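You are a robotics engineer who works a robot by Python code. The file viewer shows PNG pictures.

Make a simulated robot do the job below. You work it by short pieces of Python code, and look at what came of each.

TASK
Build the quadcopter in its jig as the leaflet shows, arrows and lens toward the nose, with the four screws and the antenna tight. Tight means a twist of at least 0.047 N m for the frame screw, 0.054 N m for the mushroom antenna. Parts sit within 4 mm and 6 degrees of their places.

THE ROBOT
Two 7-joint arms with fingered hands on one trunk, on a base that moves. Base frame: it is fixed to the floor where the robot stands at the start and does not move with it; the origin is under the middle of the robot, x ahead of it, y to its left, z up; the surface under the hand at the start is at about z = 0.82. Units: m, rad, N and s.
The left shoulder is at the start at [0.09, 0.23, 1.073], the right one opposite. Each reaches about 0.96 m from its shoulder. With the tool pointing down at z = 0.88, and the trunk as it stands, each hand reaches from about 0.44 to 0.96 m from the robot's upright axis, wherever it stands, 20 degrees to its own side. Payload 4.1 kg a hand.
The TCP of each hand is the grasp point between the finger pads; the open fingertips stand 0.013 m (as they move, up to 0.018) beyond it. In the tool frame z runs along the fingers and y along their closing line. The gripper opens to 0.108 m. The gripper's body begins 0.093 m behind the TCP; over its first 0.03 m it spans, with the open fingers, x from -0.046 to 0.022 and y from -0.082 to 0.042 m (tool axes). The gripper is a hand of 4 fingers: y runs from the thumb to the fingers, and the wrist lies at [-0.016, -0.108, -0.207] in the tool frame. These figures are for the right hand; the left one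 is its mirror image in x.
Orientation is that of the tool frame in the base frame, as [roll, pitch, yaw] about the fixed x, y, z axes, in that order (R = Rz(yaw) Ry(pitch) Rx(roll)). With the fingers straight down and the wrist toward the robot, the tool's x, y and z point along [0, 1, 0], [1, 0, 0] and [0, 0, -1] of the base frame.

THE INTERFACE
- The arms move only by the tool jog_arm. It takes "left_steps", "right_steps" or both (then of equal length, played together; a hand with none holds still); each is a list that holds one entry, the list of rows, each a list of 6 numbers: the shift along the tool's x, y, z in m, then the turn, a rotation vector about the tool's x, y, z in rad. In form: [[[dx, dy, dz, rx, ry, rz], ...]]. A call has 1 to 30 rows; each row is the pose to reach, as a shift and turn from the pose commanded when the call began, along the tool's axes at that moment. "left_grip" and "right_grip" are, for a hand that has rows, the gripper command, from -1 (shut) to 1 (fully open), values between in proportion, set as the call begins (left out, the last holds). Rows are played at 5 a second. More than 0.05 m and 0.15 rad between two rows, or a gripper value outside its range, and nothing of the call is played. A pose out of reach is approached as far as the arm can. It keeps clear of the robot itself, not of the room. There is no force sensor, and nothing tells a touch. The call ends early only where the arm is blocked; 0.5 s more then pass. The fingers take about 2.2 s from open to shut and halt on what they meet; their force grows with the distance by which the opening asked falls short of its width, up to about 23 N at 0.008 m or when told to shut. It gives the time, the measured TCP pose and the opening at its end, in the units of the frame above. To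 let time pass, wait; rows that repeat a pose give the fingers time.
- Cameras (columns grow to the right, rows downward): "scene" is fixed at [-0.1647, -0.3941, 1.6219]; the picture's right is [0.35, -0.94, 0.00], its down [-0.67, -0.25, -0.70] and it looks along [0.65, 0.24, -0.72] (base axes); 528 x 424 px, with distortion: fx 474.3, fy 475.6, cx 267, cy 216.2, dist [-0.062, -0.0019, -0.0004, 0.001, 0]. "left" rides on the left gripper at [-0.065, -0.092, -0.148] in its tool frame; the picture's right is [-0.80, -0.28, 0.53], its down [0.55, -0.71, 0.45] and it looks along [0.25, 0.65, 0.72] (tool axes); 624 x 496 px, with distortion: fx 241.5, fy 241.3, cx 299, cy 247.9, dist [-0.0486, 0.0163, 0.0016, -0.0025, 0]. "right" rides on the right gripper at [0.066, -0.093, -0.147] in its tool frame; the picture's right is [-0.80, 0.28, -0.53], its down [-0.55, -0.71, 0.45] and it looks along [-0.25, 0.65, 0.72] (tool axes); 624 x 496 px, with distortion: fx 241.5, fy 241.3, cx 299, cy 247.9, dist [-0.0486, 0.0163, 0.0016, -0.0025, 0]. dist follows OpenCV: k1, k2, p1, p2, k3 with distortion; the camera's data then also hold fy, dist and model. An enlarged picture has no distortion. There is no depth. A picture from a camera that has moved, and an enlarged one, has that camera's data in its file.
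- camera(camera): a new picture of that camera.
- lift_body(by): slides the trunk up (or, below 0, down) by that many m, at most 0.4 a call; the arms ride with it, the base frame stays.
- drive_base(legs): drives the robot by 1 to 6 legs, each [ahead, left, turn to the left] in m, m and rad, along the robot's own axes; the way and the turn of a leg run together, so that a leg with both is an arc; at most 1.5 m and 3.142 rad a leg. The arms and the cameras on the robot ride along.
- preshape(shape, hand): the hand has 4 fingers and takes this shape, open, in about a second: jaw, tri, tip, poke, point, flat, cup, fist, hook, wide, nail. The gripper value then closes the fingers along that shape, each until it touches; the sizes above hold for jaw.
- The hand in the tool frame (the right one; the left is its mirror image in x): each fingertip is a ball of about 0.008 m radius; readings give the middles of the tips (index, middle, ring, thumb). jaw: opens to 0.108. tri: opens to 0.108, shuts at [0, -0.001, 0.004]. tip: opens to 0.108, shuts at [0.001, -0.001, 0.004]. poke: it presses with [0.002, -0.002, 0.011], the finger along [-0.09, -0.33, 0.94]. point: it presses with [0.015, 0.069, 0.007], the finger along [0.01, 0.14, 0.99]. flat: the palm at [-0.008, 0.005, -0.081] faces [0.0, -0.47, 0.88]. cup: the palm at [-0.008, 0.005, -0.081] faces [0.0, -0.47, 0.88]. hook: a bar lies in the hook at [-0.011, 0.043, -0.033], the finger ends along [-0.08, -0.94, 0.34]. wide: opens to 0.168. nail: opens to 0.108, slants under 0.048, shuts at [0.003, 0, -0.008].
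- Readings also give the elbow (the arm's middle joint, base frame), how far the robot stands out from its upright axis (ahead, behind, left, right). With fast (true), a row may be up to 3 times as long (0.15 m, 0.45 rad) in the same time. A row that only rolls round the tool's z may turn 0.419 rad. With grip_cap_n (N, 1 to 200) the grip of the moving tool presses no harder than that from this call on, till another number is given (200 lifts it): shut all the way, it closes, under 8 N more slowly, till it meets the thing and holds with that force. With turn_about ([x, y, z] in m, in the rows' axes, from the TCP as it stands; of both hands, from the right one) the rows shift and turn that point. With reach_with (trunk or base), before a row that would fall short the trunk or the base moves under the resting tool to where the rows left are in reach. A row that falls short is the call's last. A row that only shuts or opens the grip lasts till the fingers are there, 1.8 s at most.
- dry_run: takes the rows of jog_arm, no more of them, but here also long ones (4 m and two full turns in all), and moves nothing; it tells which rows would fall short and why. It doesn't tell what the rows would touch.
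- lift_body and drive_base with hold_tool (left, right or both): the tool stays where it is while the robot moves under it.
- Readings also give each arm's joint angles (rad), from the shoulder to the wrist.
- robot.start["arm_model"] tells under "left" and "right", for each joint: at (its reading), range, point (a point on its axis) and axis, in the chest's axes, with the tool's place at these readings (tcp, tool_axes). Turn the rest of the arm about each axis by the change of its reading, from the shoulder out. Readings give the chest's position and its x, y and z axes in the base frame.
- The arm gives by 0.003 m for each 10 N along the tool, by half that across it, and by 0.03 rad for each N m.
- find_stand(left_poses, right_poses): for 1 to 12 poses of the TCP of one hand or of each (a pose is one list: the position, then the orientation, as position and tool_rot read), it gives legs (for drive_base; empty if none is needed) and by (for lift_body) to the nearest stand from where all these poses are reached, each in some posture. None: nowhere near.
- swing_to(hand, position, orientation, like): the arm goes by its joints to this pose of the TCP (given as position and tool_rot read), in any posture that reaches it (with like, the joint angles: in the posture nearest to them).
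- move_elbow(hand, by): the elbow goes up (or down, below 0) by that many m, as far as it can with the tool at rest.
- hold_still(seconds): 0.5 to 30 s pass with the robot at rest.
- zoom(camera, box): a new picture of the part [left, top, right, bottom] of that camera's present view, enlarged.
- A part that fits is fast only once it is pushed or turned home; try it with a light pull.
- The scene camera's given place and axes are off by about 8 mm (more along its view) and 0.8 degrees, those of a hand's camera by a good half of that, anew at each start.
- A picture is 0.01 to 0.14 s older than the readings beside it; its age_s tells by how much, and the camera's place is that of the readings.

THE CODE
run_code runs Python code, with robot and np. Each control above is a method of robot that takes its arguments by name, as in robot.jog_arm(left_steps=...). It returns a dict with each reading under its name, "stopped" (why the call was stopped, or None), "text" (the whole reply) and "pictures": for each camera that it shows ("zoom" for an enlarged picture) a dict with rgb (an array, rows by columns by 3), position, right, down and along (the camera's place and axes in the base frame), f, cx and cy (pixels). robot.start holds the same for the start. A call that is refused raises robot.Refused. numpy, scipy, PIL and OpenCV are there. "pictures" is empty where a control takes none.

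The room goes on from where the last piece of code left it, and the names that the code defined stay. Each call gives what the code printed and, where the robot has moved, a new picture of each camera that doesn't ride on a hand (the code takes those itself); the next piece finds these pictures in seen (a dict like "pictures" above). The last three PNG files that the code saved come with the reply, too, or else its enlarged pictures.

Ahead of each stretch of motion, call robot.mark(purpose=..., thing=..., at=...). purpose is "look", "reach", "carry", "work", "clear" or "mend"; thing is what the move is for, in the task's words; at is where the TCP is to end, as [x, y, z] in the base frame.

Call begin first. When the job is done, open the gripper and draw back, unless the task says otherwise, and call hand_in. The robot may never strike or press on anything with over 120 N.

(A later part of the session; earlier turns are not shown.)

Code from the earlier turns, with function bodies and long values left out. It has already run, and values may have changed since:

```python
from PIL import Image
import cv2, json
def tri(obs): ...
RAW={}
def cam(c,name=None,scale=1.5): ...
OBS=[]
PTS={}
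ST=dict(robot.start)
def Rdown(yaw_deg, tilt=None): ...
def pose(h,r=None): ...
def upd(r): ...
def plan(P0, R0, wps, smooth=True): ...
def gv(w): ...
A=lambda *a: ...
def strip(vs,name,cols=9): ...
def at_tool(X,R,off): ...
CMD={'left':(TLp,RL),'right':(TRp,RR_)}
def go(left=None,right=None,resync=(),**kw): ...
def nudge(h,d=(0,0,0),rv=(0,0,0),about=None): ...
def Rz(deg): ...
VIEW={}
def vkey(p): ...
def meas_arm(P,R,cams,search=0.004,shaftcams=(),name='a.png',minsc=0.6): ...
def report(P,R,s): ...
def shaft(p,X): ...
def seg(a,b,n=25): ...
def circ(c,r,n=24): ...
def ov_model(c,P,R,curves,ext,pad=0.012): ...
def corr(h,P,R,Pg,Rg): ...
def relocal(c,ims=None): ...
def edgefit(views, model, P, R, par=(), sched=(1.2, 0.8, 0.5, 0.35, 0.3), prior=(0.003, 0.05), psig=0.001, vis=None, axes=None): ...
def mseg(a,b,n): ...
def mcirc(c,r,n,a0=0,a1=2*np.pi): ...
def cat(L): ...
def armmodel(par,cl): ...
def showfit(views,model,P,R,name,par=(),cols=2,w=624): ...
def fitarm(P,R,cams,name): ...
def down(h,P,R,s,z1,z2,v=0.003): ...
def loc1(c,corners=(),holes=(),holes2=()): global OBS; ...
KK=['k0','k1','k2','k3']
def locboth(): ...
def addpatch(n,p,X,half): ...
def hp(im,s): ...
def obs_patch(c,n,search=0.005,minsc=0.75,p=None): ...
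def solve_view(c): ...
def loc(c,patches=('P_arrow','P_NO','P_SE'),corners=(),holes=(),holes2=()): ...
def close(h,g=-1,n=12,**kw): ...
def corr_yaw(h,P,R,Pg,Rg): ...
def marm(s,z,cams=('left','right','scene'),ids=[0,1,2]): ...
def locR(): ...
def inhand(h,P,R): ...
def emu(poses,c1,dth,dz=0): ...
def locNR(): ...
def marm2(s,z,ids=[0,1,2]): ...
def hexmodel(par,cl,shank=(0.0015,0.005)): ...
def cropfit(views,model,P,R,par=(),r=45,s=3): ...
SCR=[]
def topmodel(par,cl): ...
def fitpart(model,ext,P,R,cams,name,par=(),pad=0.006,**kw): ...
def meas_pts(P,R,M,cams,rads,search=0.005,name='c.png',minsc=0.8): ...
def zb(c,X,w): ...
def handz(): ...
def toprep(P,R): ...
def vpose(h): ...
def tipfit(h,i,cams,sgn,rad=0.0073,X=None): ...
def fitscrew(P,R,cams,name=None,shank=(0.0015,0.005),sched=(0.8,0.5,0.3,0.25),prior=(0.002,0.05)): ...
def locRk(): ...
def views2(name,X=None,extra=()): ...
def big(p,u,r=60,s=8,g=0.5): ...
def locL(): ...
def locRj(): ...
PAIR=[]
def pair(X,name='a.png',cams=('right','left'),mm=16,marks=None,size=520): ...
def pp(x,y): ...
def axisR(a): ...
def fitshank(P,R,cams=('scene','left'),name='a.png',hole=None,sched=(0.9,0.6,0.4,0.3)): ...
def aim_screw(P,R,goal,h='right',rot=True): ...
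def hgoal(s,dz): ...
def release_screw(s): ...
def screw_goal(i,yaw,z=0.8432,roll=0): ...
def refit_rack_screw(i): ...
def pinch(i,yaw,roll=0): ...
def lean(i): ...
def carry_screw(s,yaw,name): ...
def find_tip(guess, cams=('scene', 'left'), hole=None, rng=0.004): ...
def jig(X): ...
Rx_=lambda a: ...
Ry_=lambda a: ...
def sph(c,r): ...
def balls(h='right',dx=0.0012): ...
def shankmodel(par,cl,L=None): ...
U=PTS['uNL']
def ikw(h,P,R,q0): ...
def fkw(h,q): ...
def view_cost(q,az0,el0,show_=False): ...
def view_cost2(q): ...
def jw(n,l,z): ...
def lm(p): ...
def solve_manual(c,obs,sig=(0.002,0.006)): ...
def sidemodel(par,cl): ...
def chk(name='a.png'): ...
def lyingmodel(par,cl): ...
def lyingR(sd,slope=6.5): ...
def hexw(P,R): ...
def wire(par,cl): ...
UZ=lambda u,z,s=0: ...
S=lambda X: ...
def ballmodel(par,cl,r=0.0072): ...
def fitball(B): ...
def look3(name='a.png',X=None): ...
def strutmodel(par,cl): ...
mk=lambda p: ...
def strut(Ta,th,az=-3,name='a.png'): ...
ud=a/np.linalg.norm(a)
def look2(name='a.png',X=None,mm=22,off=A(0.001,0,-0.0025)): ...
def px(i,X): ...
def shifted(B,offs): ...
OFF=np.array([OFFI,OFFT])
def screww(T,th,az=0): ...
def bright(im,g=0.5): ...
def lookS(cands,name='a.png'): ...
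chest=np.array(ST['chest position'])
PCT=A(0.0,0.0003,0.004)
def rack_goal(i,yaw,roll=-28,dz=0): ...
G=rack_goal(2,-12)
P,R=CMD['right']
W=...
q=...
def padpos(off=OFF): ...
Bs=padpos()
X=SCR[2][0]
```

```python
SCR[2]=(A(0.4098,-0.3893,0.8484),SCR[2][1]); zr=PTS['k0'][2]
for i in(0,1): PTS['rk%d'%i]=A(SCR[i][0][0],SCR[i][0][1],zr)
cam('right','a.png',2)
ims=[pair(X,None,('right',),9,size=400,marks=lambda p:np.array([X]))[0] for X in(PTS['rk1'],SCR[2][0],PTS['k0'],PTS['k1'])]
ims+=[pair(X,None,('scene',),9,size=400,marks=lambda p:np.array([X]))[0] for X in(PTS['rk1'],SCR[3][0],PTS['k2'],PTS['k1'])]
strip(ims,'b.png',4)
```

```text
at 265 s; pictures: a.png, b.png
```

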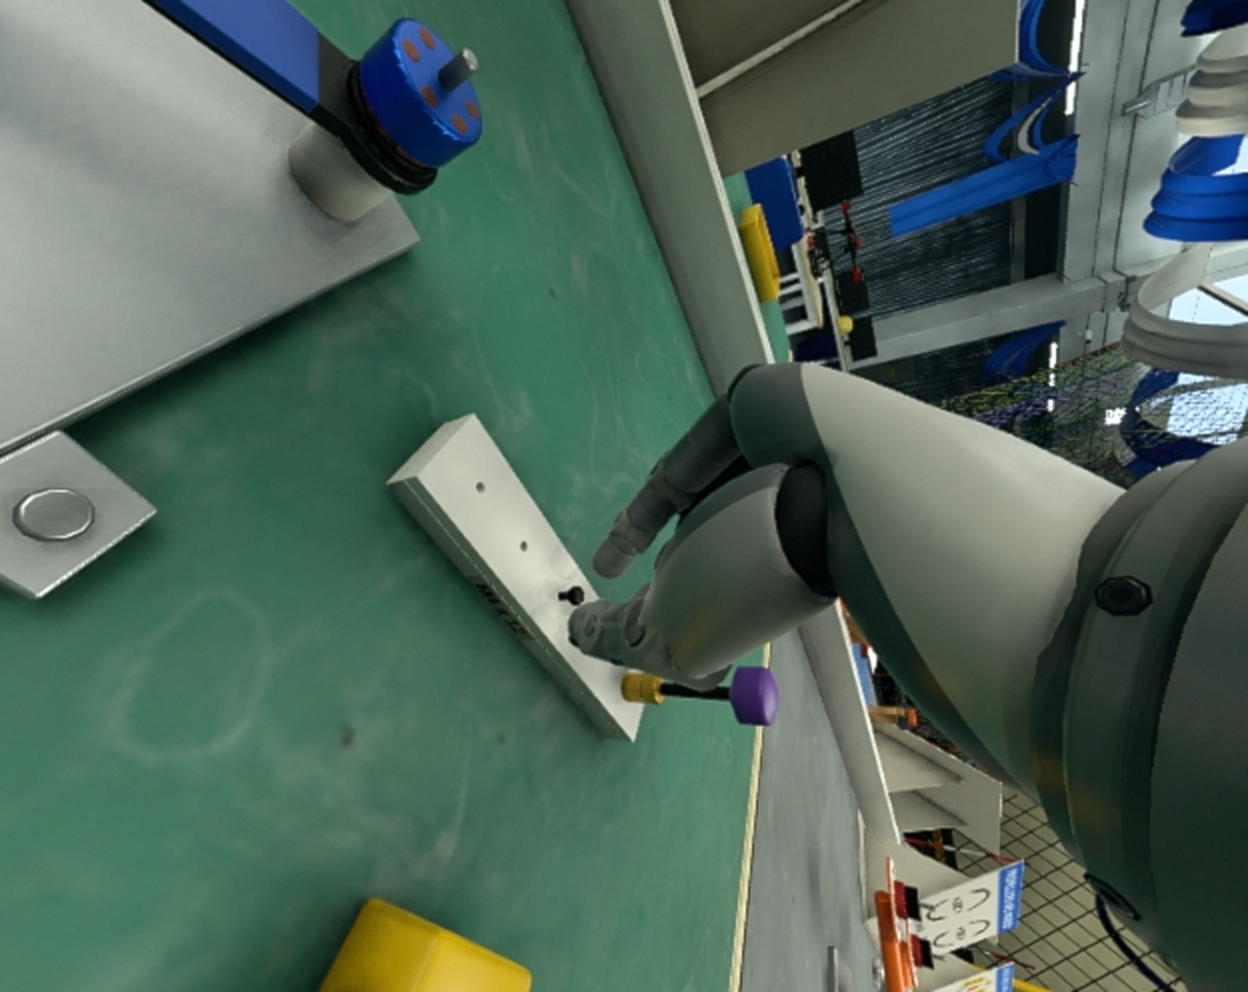

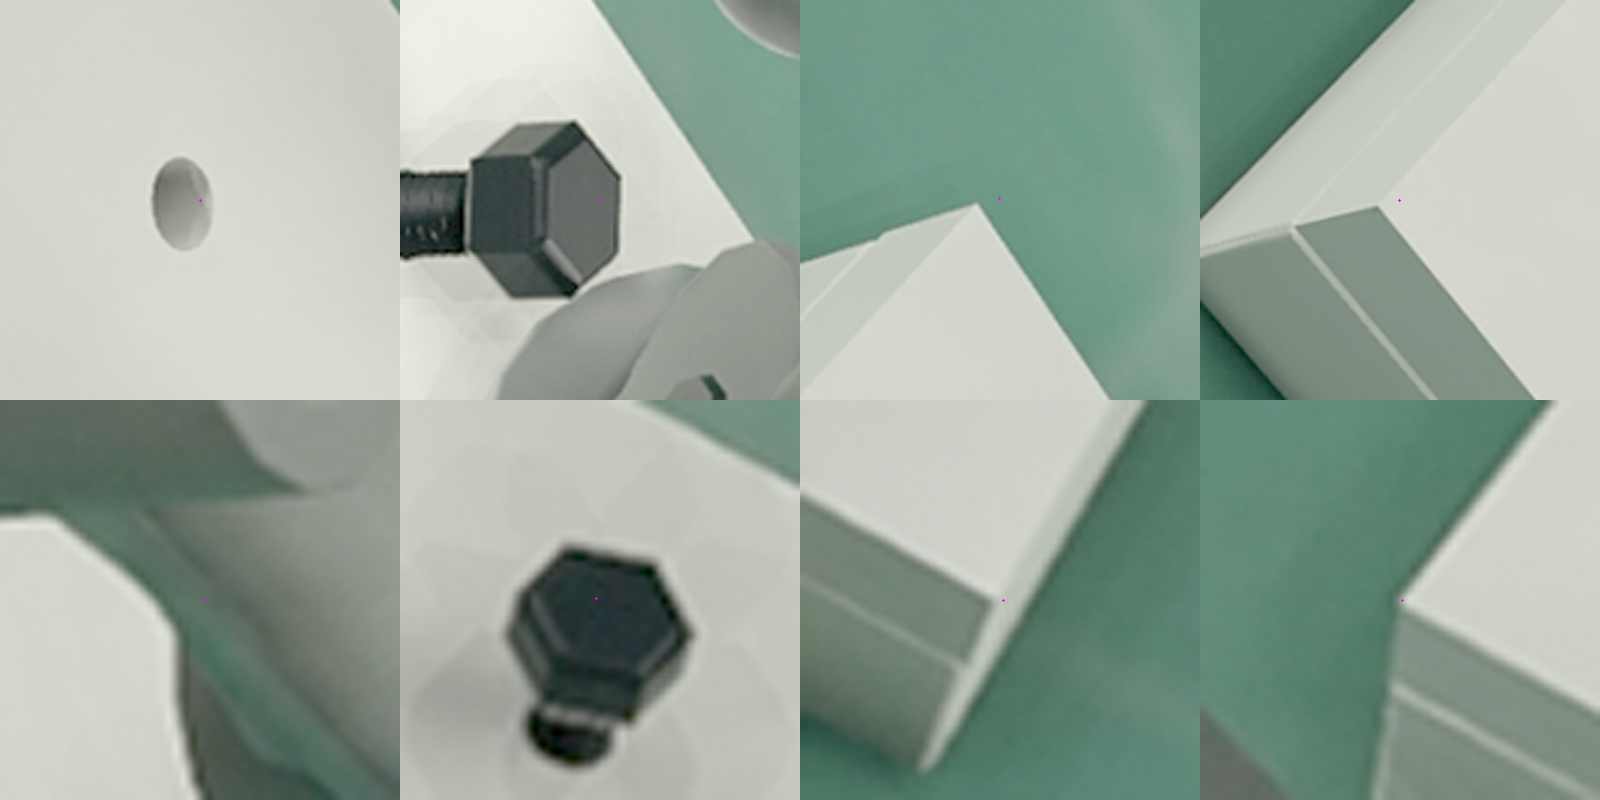

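```python
obs=[]
for X,(x,y) in zip((PTS['rk1'],SCR[2][0],PTS['k0'],PTS['k1']),[(182,203),(583-400,212),(977-800,204),(1379-1200,206)]):
    pair(X,None,('right',),9,size=400); obs.append((*pp(x,y),X))
VIEW.pop(vkey(RAW['right']),None); solve_manual('right',obs,sig=(0.001,0.004))
X=SCR[2][0]; Bs=padpos(); pair(X+A(0,0,0.005),'a.png',('scene','right'),26,size=700,marks=lambda p:np.vstack([sph(Bs[0],0.0072)(p),sph(Bs[1],0.008)(p),[X]]));
print((Bs-X)*1000)
```

```text
view [ 0.5 -0.1  0.4  0.9  1.4  1. ] px [1.8, 1.4, 0.7, 0.4]
[[ 16.8359  -2.9371   8.0582]
 [-12.3625   3.3406   8.7083]]
at 265 s; pictures: a.png
```

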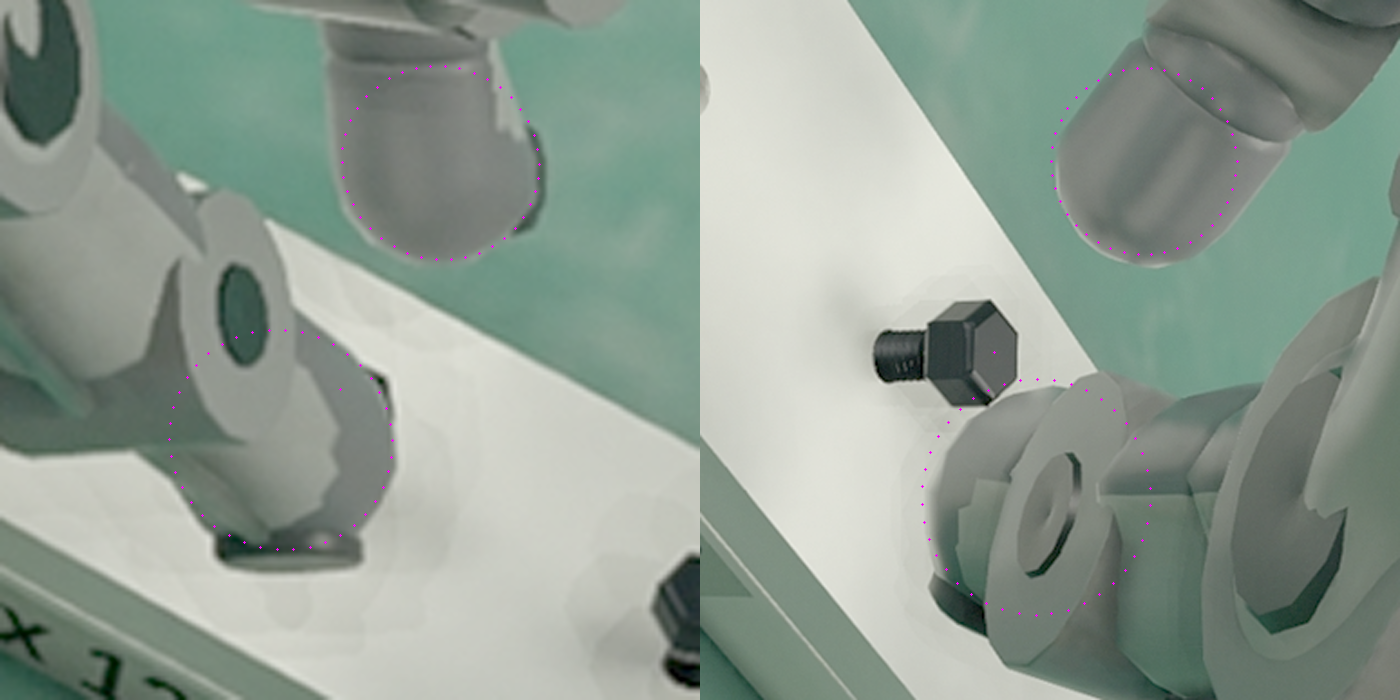

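```python
S=lambda Y: np.round((Y-X)*1000,2)
Bi=shifted(Bs[0],[(0,(-4,3)),(1,(6,8))]); Bt=shifted(Bs[1],[(0,(0,3)),(1,(9,7))])
Pv,Rv=vpose('right'); OFF2=np.array([Rv.T@(Bi-Pv),Rv.T@(Bt-Pv)])-np.array(ST['right_fingertips'])[[0,3]]; print(OFF2*1000)
mid=(Bi+Bt)/2; d=X-A(0,0,0.0014)-mid; print(d*1000)
P,R=CMD['right']; r=go(right=[(P+d+A(0,0,0.005),R,0.003),(P+d,R,0.002)])
def rackloc():
    v=VIEW[vkey(RAW['right'])].copy(); cam('scene'); loc('right',patches=(),corners=[KK],holes2=[['rk0','rk1']])
rackloc(); Bs=padpos(OFF2); print((Bs-X)*1000,(Bs.mean(0)-X)*1000)
pair(X+A(0,0,0.0),'a.png',('scene','right'),22,size=700,marks=lambda p:np.vstack([sph(Bs[0],0.0072)(p),sph(Bs[1],0.008)(p),[X,PTS['rk1']]]));
```

```text
[15.91 -2.7   8.88] [0.06 0.06]
[-12.96   3.27   9.43] [0.15 0.15]
[[-2.0417 -1.0522 -2.2209]
 [-1.0301  1.0639 -1.3886]]
[ -1.4752  -0.2895 -10.5524]
 err mm [ 0.9964 -0.7645 -0.3577] mrad [-2.5 -0.9  3.4] | right t 266.9 [ 0.4094 -0.3885  0.8489] yaw -11.81 z [-0.0953 -0.4618 -0.8819] w 0.0162 q [ 0.94  0.72 -1.22  1.91  0.33 -1.65  1.01] el [0.0691, -0.5139, 1.0286]
('loc right 6 pts, med px 0.00 bad []', array([-0.1,  0.3, 11.6,  0.3,  0.4, -1.6]))
[[ 18.8665 -11.5957  -7.5649]
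 [-10.0251  -5.7118  -6.9981]] [ 4.4207 -8.6538 -7.2815]
at 267 s; pictures: scene, a.png
```

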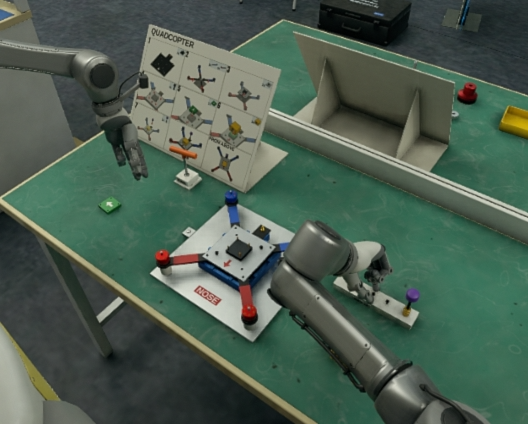

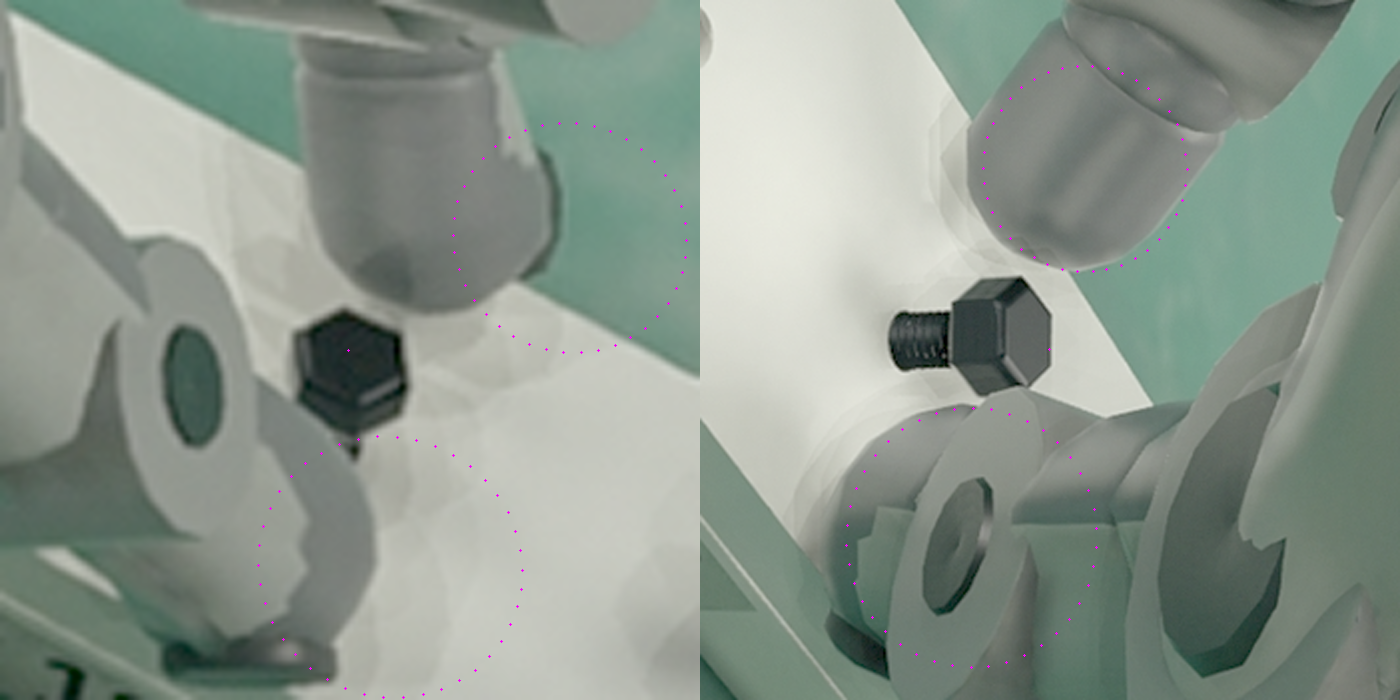

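```python
picks=[pp(347,354),pp(1022,332),pp(426,198),pp(1070,166),pp(247,537),pp(958,535)]
k=vkey(RAW['right']); OBS[:]=[o for o in OBS if vkey(o[0])!=k]; VIEW[k]=A(0.5,-0.1,0.4,0.9,1.4,1.0)/1000
X2,e=tri(picks[:2]); Bi,e1=tri(picks[2:4]); Bt,e2=tri(picks[4:]); print(S(X2),e,e1,e2); R=CMD['right'][1]; Rz_=Rdown(-12)
print('rel. to head top: (x left, y along pinch, z down)',(Bi-X2)@Rz_*1000,(Bt-X2)@Rz_*1000,((Bi+Bt)/2-X2)@Rz_*1000)
pair(X,'a.png',('scene','right'),22,size=700,marks=lambda p:np.vstack([sph(Bi,0.0072)(p),sph(Bt,0.008)(p),[X2]]));
```

```text
[-0.24 -0.01 -0.77] [0.0003699895515759451, 0.0003699895515761082] [0.00040707562185736873, 0.0004070756218573492] [0.00013397048578392404, 0.00013397048578382887]
rel. to head top: (x left, y along pinch, z down) [ 0.4873 13.7296  0.2374] [ -0.1242 -15.6523  -0.0734] [ 0.1816 -0.9613  0.082 ]
at 267 s; pictures: a.png
```

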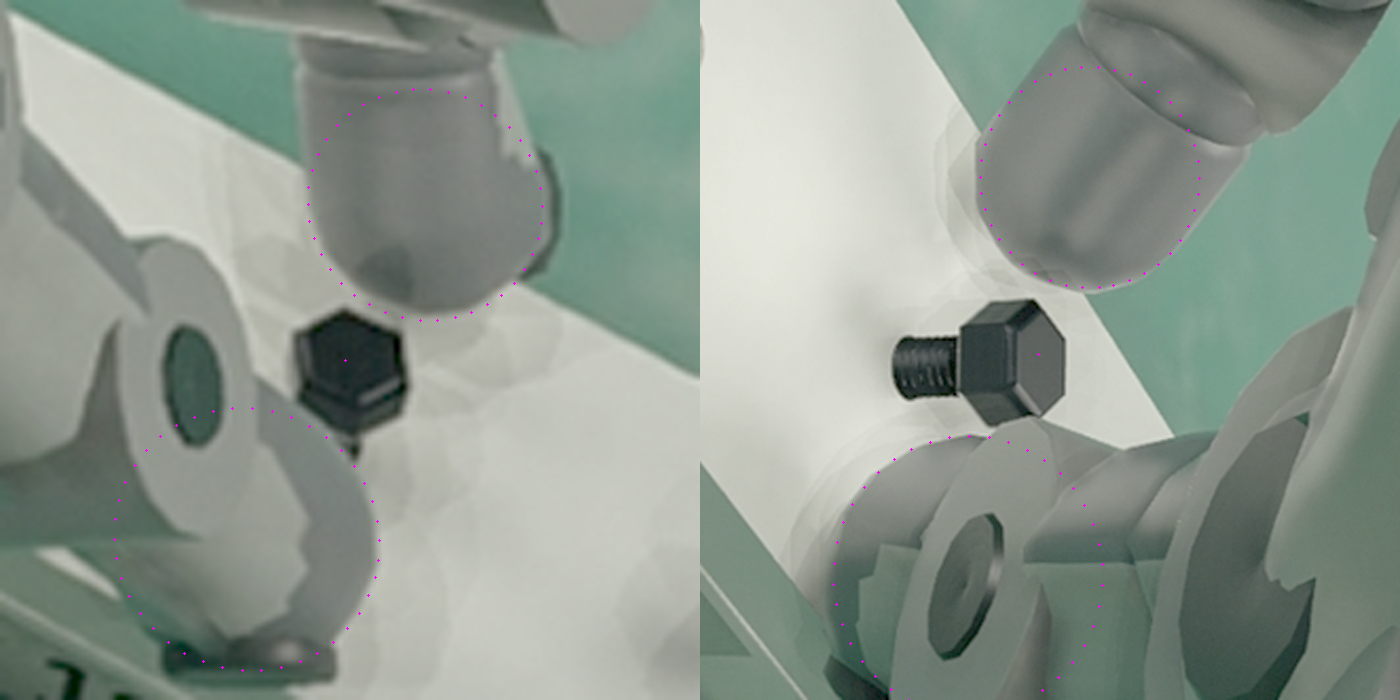

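```python
def trunk(dz):
    c0=np.array(ST['chest position']); p0=pose('right')[0]; r=upd(robot.lift_body(by=dz))
    for h in CMD: CMD[h]=(CMD[h][0]+A(0,0,dz),CMD[h][1])
    print('trunk',(np.array(ST['chest position'])-c0)*1000,'right tcp',(pose('right')[0]-p0)*1000,ST['t'],r['stopped']); return r
trunk(-0.0016)
close('right',n=2,grip_cap_n=5)
cam('scene'); cam('right'); VIEW[vkey(RAW['right'])]=A(0.5,-0.1,0.4,0.9,1.4,1.0)/1000
pair(X,'a.png',('scene','right'),22,size=700,marks=lambda p:np.array([X2,PTS['rk1']]));
```

```text
trunk [-0.1  0.8  0.8] right tcp [-0.3  0.4  0.2] 267.5 None
right t 269.2 [ 0.4096 -0.386   0.8498] yaw -11.87 z [-0.094  -0.4611 -0.8823] w 0.0 q [ 0.93  0.72 -1.22  1.91  0.32 -1.65  1.01] el [0.0698, -0.5162, 1.0314]
[[0.0018, 0.0081, 0.0047], [-0.0097, -0.0043, -0.058], [-0.0267, -0.0072, -0.0678], [0.0003, -0.0112, 0.003]]
at 269 s; pictures: scene, a.png
```

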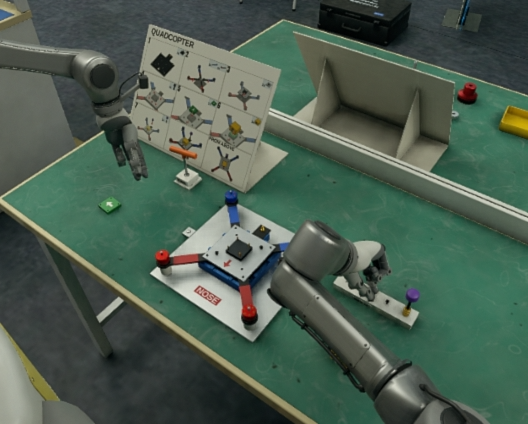

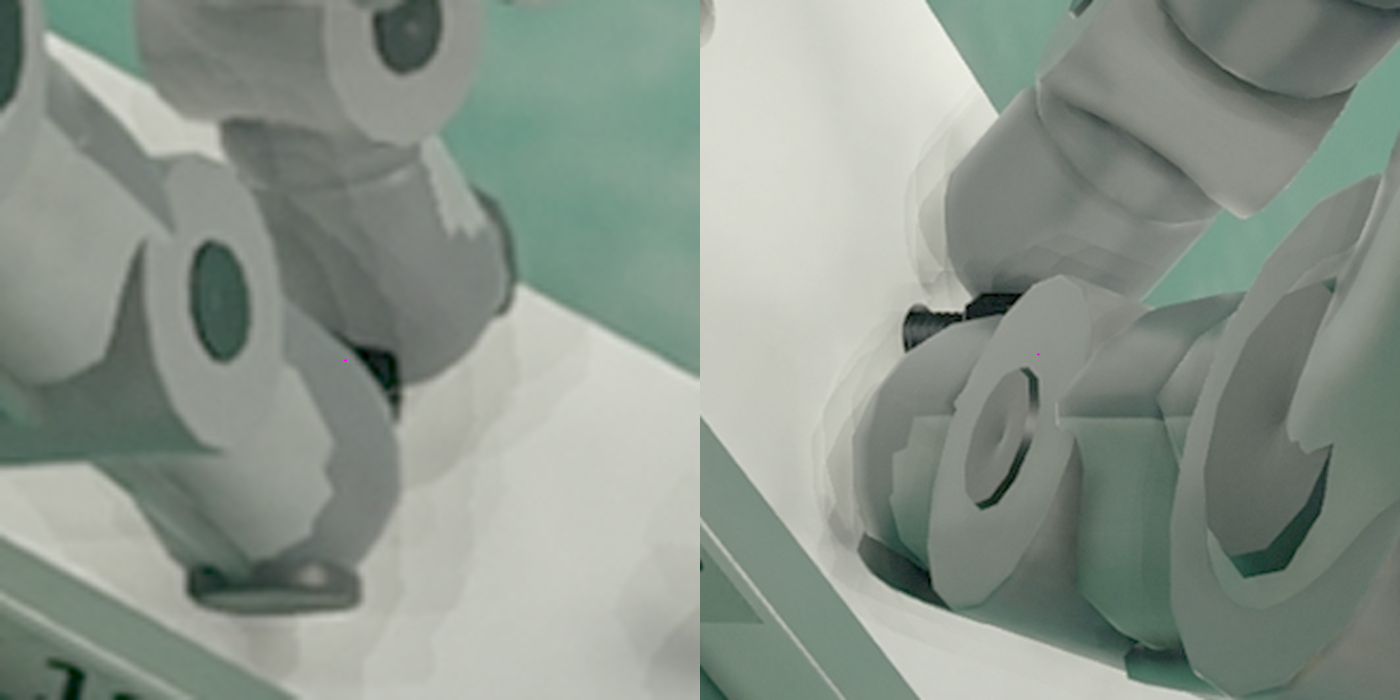

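```python
pold=picks[1][0]
def camdir(p,uv): return A((uv[0]-p['cx'])/p['f'],(uv[1]-p['cy'])/p['f'],1)
def same_view(pa,pb):
    # shift of the fixed background between two enlarged pictures, in the camera's own frame
    H=np.array([[pa['f'],0,pa['cx']],[0,pa['f'],pa['cy']],[0,0,1]])@np.linalg.inv(np.array([[pb['f'],0,pb['cx']],[0,pb['f'],pb['cy']],[0,0,1]]))
    return cv2.warpPerspective(pb['rgb'],H,pa['rgb'].shape[1::-1],flags=cv2.INTER_CUBIC)
pnew=PAIR[1][0]; w=same_view(pold,pnew)
Image.fromarray(np.hstack([pold['rgb'],w,((pold['rgb'].astype(int)+w)//2).astype(np.uint8)])).save('a.png')
print(ST['trunk travel left (down, up)'],ST['chest position'])
```

```text
[-0.686, 0.254] [-0.1444, 0.0107, 1.1804]
at 269 s; pictures: a.png
```

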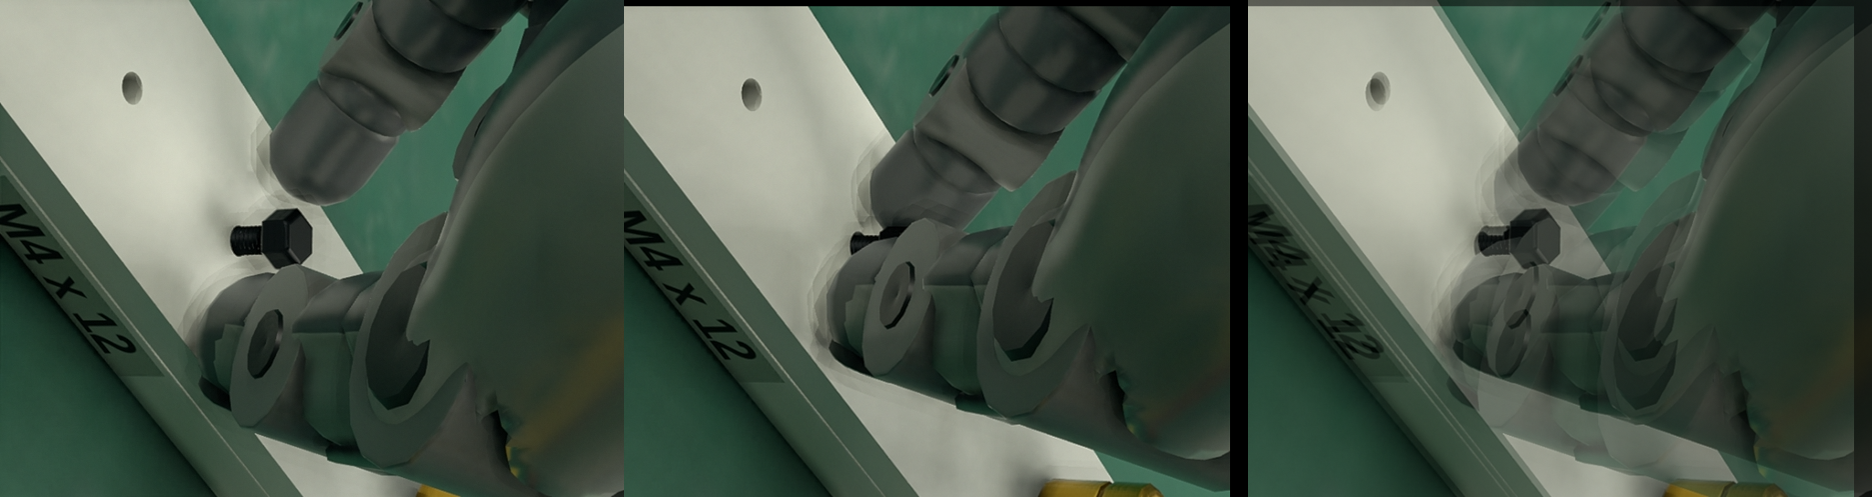

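```python
robot.mark(purpose='carry',thing='third frame screw',at=(PTS['uTL']+A(0,0,0.008)).tolist())
trunk(0.0096); print(ST['right_fingertips'],ST['trunk travel left (down, up)'])
cam('scene'); cam('right'); VIEW[vkey(RAW['right'])]=A(0.5,-0.1,0.4,0.9,1.4,1.0)/1000
pair(X,'a.png',('scene','right'),22,size=700,marks=lambda p:np.array([X2,PTS['rk1']]));
w=same_view(pold,PAIR[1][0]); Image.fromarray(np.hstack([pold['rgb'],w])).save('b.png')
```

```text
trunk [ 1.  -1.6  5.2] right tcp [ 0.1 -0.8  6.6] 270.1 None
[[0.0026, 0.0018, 0.0039], [-0.0093, -0.0029, -0.0594], [-0.0269, -0.0065, -0.0679], [0.0016, -0.0098, 0.0035]] [-0.696, 0.244]
at 270 s; pictures: scene, a.png, b.png
```

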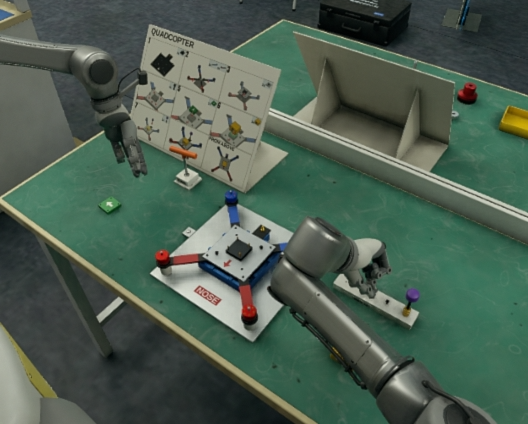

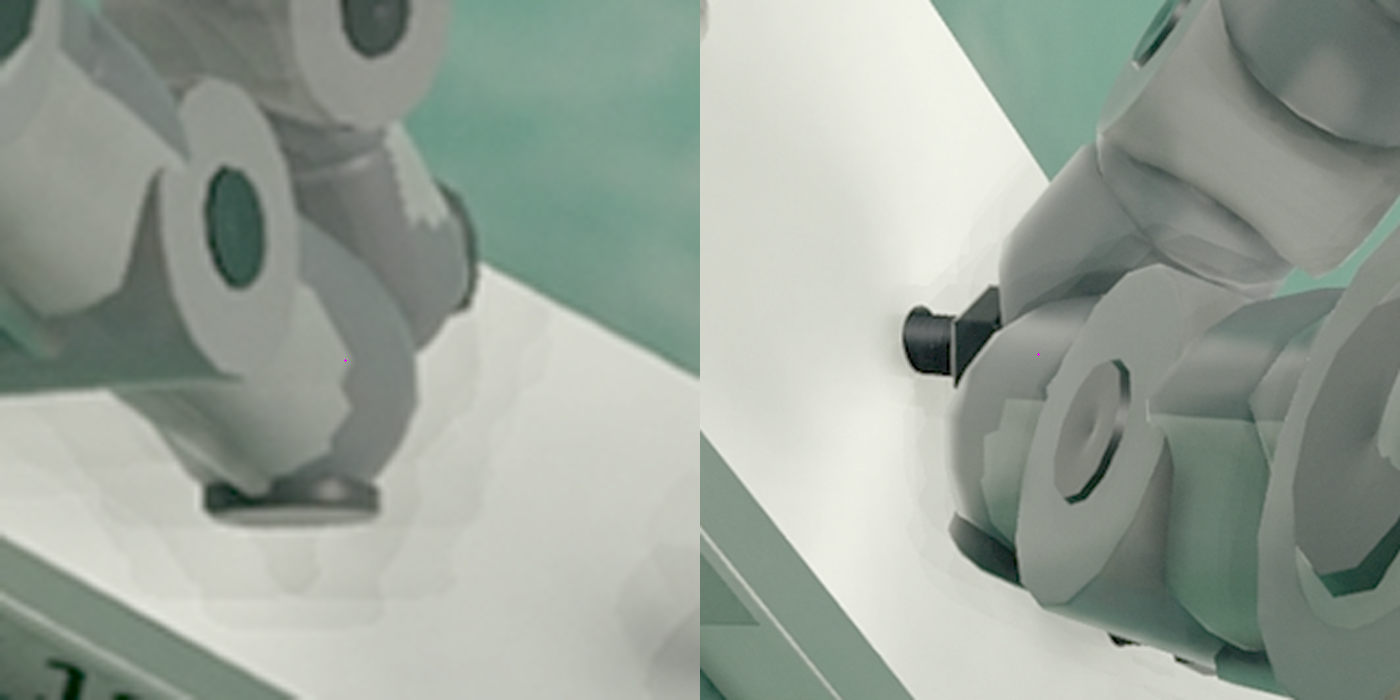

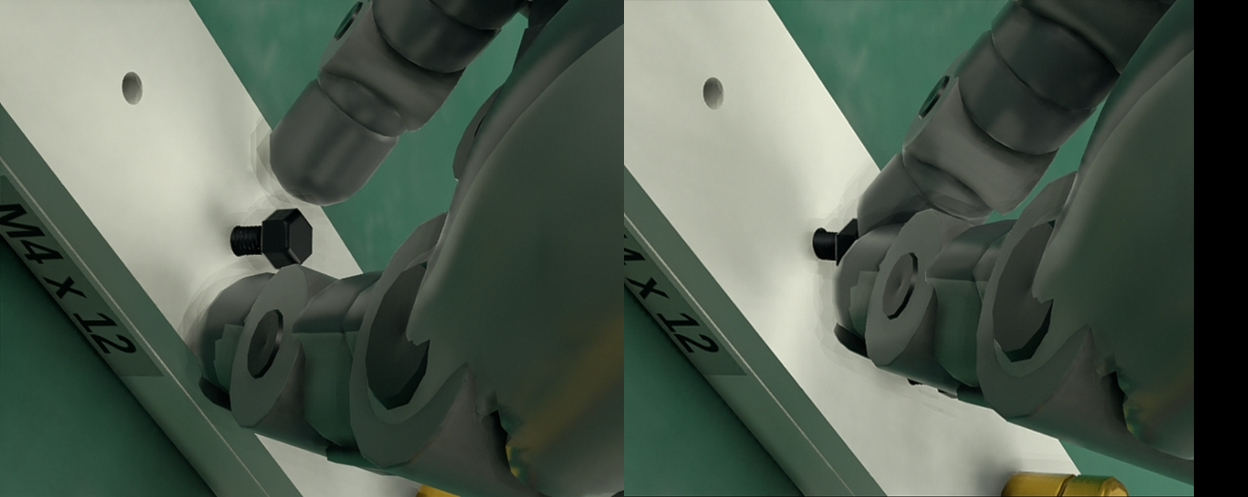

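```python
robot.mark(purpose='mend',thing='third frame screw',at=G[0].tolist())
r=upd(robot.preshape(shape='nail',hand='right'))
RN=Rdown(-12)@Ry_(-25)@Rx_(-4); PCN=A(0.0028,0.0,-0.0082)
def rack_goalN(i,R,dz=0):
    X=SCR[i][0].copy(); X[2]=PTS['k0'][2]+0.0085-0.0025+dz; return at_tool(X,R,PCN)
Tn=rack_goalN(2,RN)-A(0.0012,0.0003,0)
P,R=pose('right')
r=go(right=[(P+A(0,0,0.001),R,0.0002),(Tn+A(0,0,0.005),RN,0.003)],rg=gv(0.016),grip_cap_n=200,resync=['right']); print(ST['right_fingertips'])
cam('scene'); cam('right'); VIEW[vkey(RAW['right'])]=A(0.5,-0.1,0.4,0.9,1.4,1.0)/1000
OFFN=np.array([[0.0,-0.001,-0.0033],[0.0005,0.0004,-0.0037]])
Bs=padpos(OFFN); print((Bs-X)@Rz_*1000)
pair(X,'a.png',('scene','right'),24,size=700,marks=lambda p:np.vstack([sph(Bs[0],0.0072)(p),sph(Bs[1],0.008)(p),[X2]]));
```

```text
err mm [0.5869 0.0826 0.5521] mrad [-3.7  0.1 -5. ] | right t 275.8 [ 0.4085 -0.3955  0.8435] yaw -10.58 z [-0.0216 -0.4301 -0.9025] w 0.0167 q [ 0.88  0.76 -1.22  1.93  0.26 -1.55  1.05] el [0.0462, -0.5265, 1.0317]
[[0.0018, 0.0157, -0.0087], [-0.0086, -0.0042, -0.0503], [-0.0269, -0.0076, -0.0598], [0.0012, -0.0159, -0.0081]]
[[  0.371   14.5077  -6.5801]
 [ -0.5491 -15.6043  -4.4566]]
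at 276 s; pictures: scene, a.png
```

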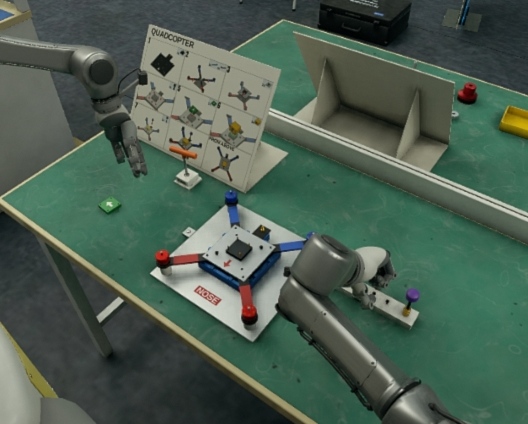

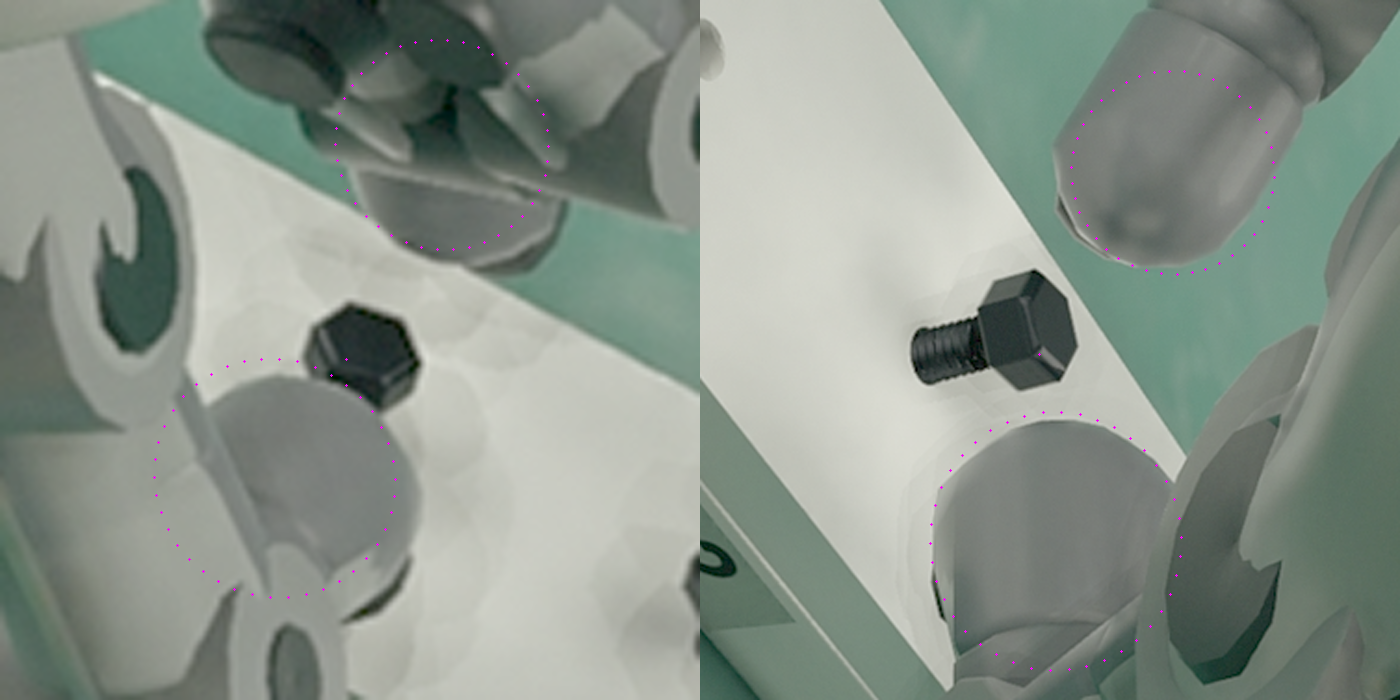

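```python
Bi=shifted(Bs[0],[(0,(18,18)),(1,(-16,-5))]); Bt=shifted(Bs[1],[(0,(25,18)),(1,(1,8))])
X2,e=tri([pp(365,341),pp(1049,326)]); print(S(X2),e)
P3,R3=fitscrew(X2,Rz(10),('right',),name='b.png',sched=(0.6,0.4,0.3),prior=(0.0007,0.3))
print('flats',np.degrees(np.arctan2(R3[1,0],R3[0,0]))%60,'lean',np.degrees(R3[:,2]@Rz_))
print('rel. to head top: (x left, y along pinch, z down)',(Bi-X2)@Rz_*1000,(Bt-X2)@Rz_*1000,((Bi+Bt)/2-X2)@Rz_*1000)
Pv,Rv=vpose('right'); OFFN=np.array([Rv.T@(Bi-Pv),Rv.T@(Bt-Pv)])-np.array(ST['right_fingertips'])[[0,3]]; print(OFFN*1000)
```

```text
[15.59 -4.1   4.05] [0.38 0.38]
[-15.15   0.8    3.22] [0.16 0.16]
[ 2.19 -0.97 -1.08] [0.00022487247301373363, 0.00022487247301405925]
 fit: [('right', 56, 0.05)] P [ 0.4111 -0.3881  0.8489] ypr [-0.33  3.84 -3.42] 
flats 59.67495862227171 lean [  4.1271   3.0612 -57.0649]
rel. to head top: (x left, y along pinch, z down) [-0.279  13.7658 -5.1313] [ -1.8708 -17.3273  -4.3054] [-1.0749 -1.7807 -4.7183]
[[ 0.0548  0.4003 -0.416 ]
 [-0.6112  0.8904 -1.7699]]
at 276 s; pictures: b.png
```

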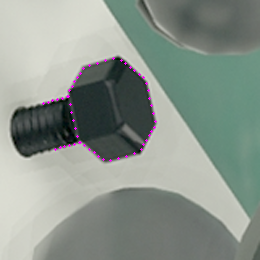

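```python
mid=(Bi+Bt)/2; d=X+A(0.0008,-0.0004,-0.0021)-mid; print(d*1000)
P,R=CMD['right']; Rn=Rdown(-3)@Ry_(-25)@Rx_(-1.5); c=P+R@PCN; Pn=c+d-Rn@PCN
r=go(right=[(Pn+A(0,0,0.003),Rn,0.002,0.05),(Pn,Rn,0.0015)],rg=gv(0.0125)); print(ST['right_fingertips'])
cam('scene'); cam('right'); VIEW[vkey(RAW['right'])]=A(0.5,-0.1,0.4,0.9,1.4,1.0)/1000
Bs=padpos(OFFN); Rz_=Rdown(-3); print((Bs-X2)@Rz_*1000)
pair(X,'a.png',('scene','right'),22,size=700,marks=lambda p:np.vstack([sph(Bs[0],0.0072)(p),sph(Bs[1],0.008)(p),[X2]]));
```

```text
[ 0.5779  1.2496 -5.7335]
 err mm [ 0.6219 -0.7446  2.6011] mrad [-1.  -5.8  3.3] | right t 277.7 [ 0.4097 -0.3951  0.8398] yaw -2.18 z [ 0.0106 -0.4241 -0.9055] w 0.0128 q [ 0.88  0.81 -1.23  1.94  0.3  -1.42  0.94] el [0.0412, -0.5399, 1.0385]
[[0.0017, 0.013, -0.0073], [-0.0086, -0.0046, -0.0504], [-0.0269, -0.0076, -0.0598], [0.0009, -0.0153, -0.0095]]
[[ -0.2946  11.7625   0.4184]
 [ -0.5173 -16.1541  -2.545 ]]
at 278 s; pictures: scene, a.png
```

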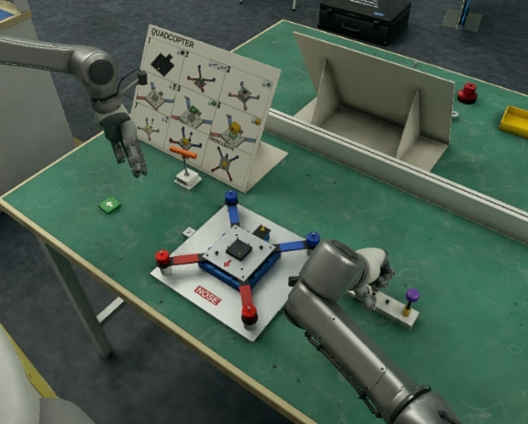

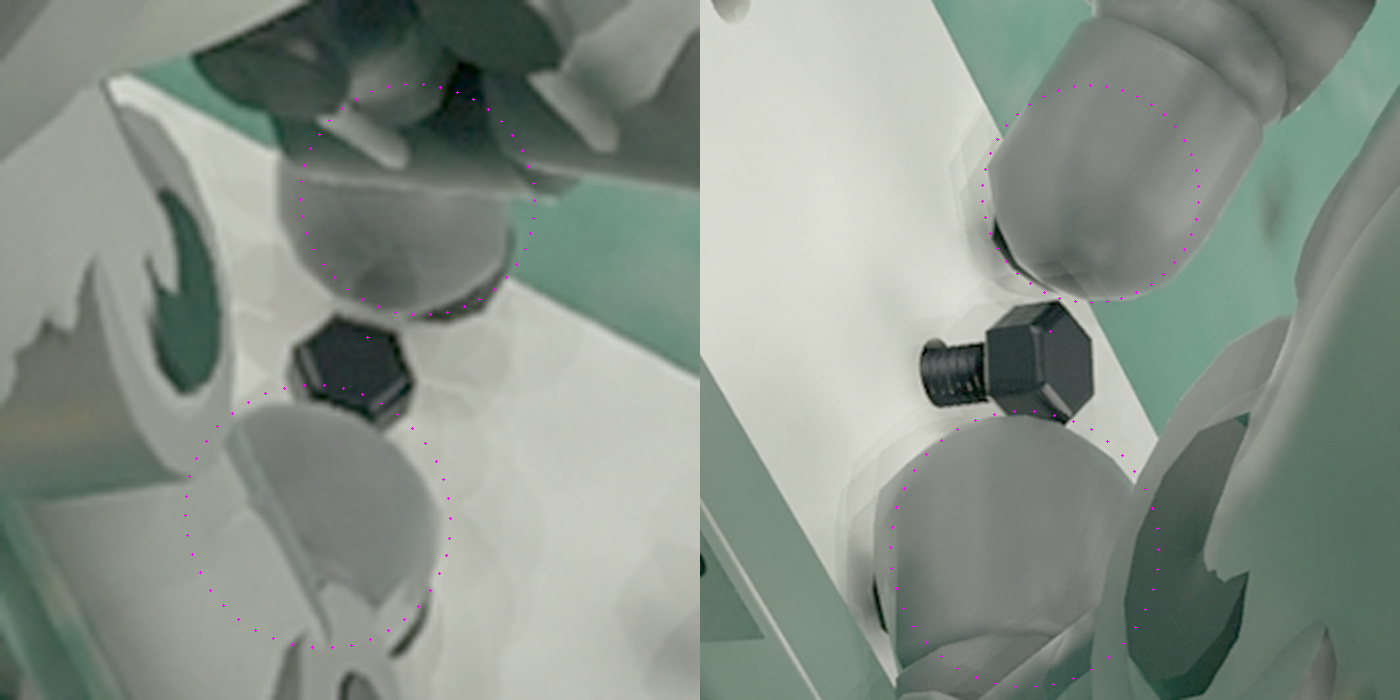

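```python
Bi=shifted(Bs[0],[(0,(-22,3)),(1,(8,-1))]); Bt=shifted(Bs[1],[(0,(-10,17)),(1,(-14,3))])
X2,e=tri([pp(352,361),pp(1064,359)]); print(S(X2),e)
Hb,e=tri([pp(352,361),pp(1064,359)])
print('rel. to head top: (x left, y along pinch, z down)',(Bi-X2)@Rz_*1000,(Bt-X2)@Rz_*1000,((Bi+Bt)/2-X2)@Rz_*1000)
```

```text
[12.42 -0.53  0.04] [0.3 0.3]
[-14.53  -0.3    0.64] [0.24 0.24]
[-0.98 -0.35  0.88] [0.00034806713768810785, 0.00034806713768799574]
rel. to head top: (x left, y along pinch, z down) [ 0.5204 13.3945  0.8364] [ -0.6537 -13.5354   0.2365] [-0.0667 -0.0705  0.5364]
at 278 s; pictures: none, as the robot has not moved
```

```python
r=go(right=[(*nudge('right',(0,0,-0.002)),0.002)])
cam('scene'); cam('right'); VIEW[vkey(RAW['right'])]=A(0.5,-0.1,0.4,0.9,1.4,1.0)/1000
a=pair(X,None,('scene','right'),18,size=450)
close('right',n=2,grip_cap_n=4)
cam('scene'); cam('right'); VIEW[vkey(RAW['right'])]=A(0.5,-0.1,0.4,0.9,1.4,1.0)/1000
b=pair(X,None,('scene','right'),18,size=450); strip(a+b,'a.png',4)
```

```text
err mm [ 0.5219 -0.8446  4.4011] mrad [-1.  -6.7  1.7] | right t 278.4 [ 0.4096 -0.3952  0.8396] yaw -2.27 z [ 0.0108 -0.4242 -0.9055] w 0.0138 q [ 0.88  0.8  -1.24  1.93  0.29 -1.41  0.95] el [0.0364, -0.5393, 1.0396]
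right t 279.3 [ 0.4101 -0.394   0.8394] yaw -2.27 z [ 0.0107 -0.4251 -0.9051] w 0.0043 q [ 0.88  0.8  -1.24  1.93  0.29 -1.41  0.95] el [0.0364, -0.5393, 1.0396]
[[0.0029, 0.0112, -0.0081], [-0.0086, -0.0046, -0.0504], [-0.0269, -0.0076, -0.0598], [0.0022, -0.0097, -0.0086]]
at 279 s; pictures: scene, a.png
```

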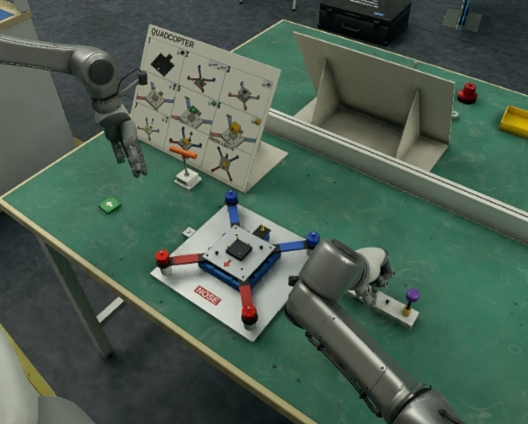

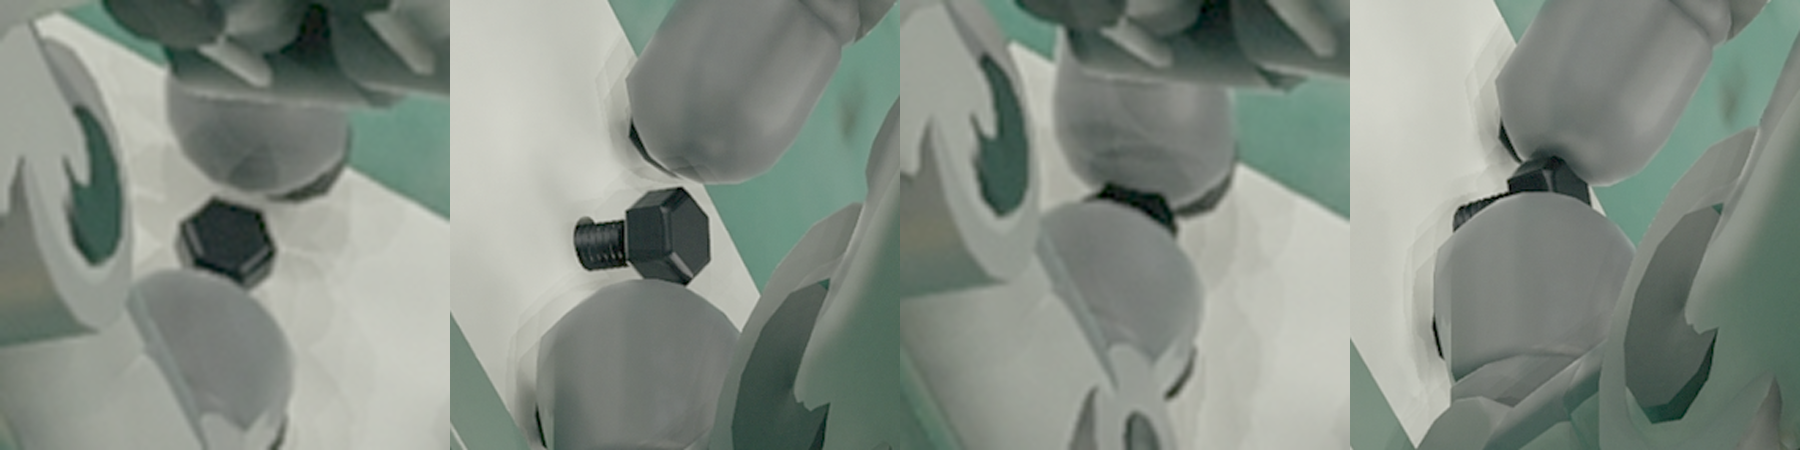

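```python
robot.mark(purpose='carry',thing='third frame screw',at=(PTS['uTL']+A(0,0,0.008)).tolist())
r=go(right=[(*nudge('right',(0,0,0.0085)),0.003)]); print(ST['right_fingertips'])
cam('scene'); cam('right'); VIEW[vkey(RAW['right'])]=A(0.5,-0.1,0.4,0.9,1.4,1.0)/1000
pair(X,'a.png',('scene','right'),18,size=700,marks=lambda p:np.array([X,X-A(0,0,0.010)]));
```

```text
err mm [-0.2781  0.5554 -0.0989] mrad [-2.8 -2.9  3. ] | right t 280.5 [ 0.4088 -0.3938  0.8436] yaw -2.19 z [ 0.008  -0.4258 -0.9048] w 0.0041 q [ 0.89  0.81 -1.23  1.95  0.3  -1.42  0.94] el [0.04, -0.5379, 1.0443]
[[0.0026, 0.0093, -0.0068], [-0.0092, -0.0032, -0.0586], [-0.0268, -0.0053, -0.0665], [0.0022, -0.0097, -0.0086]]
at 281 s; pictures: scene, a.png
```

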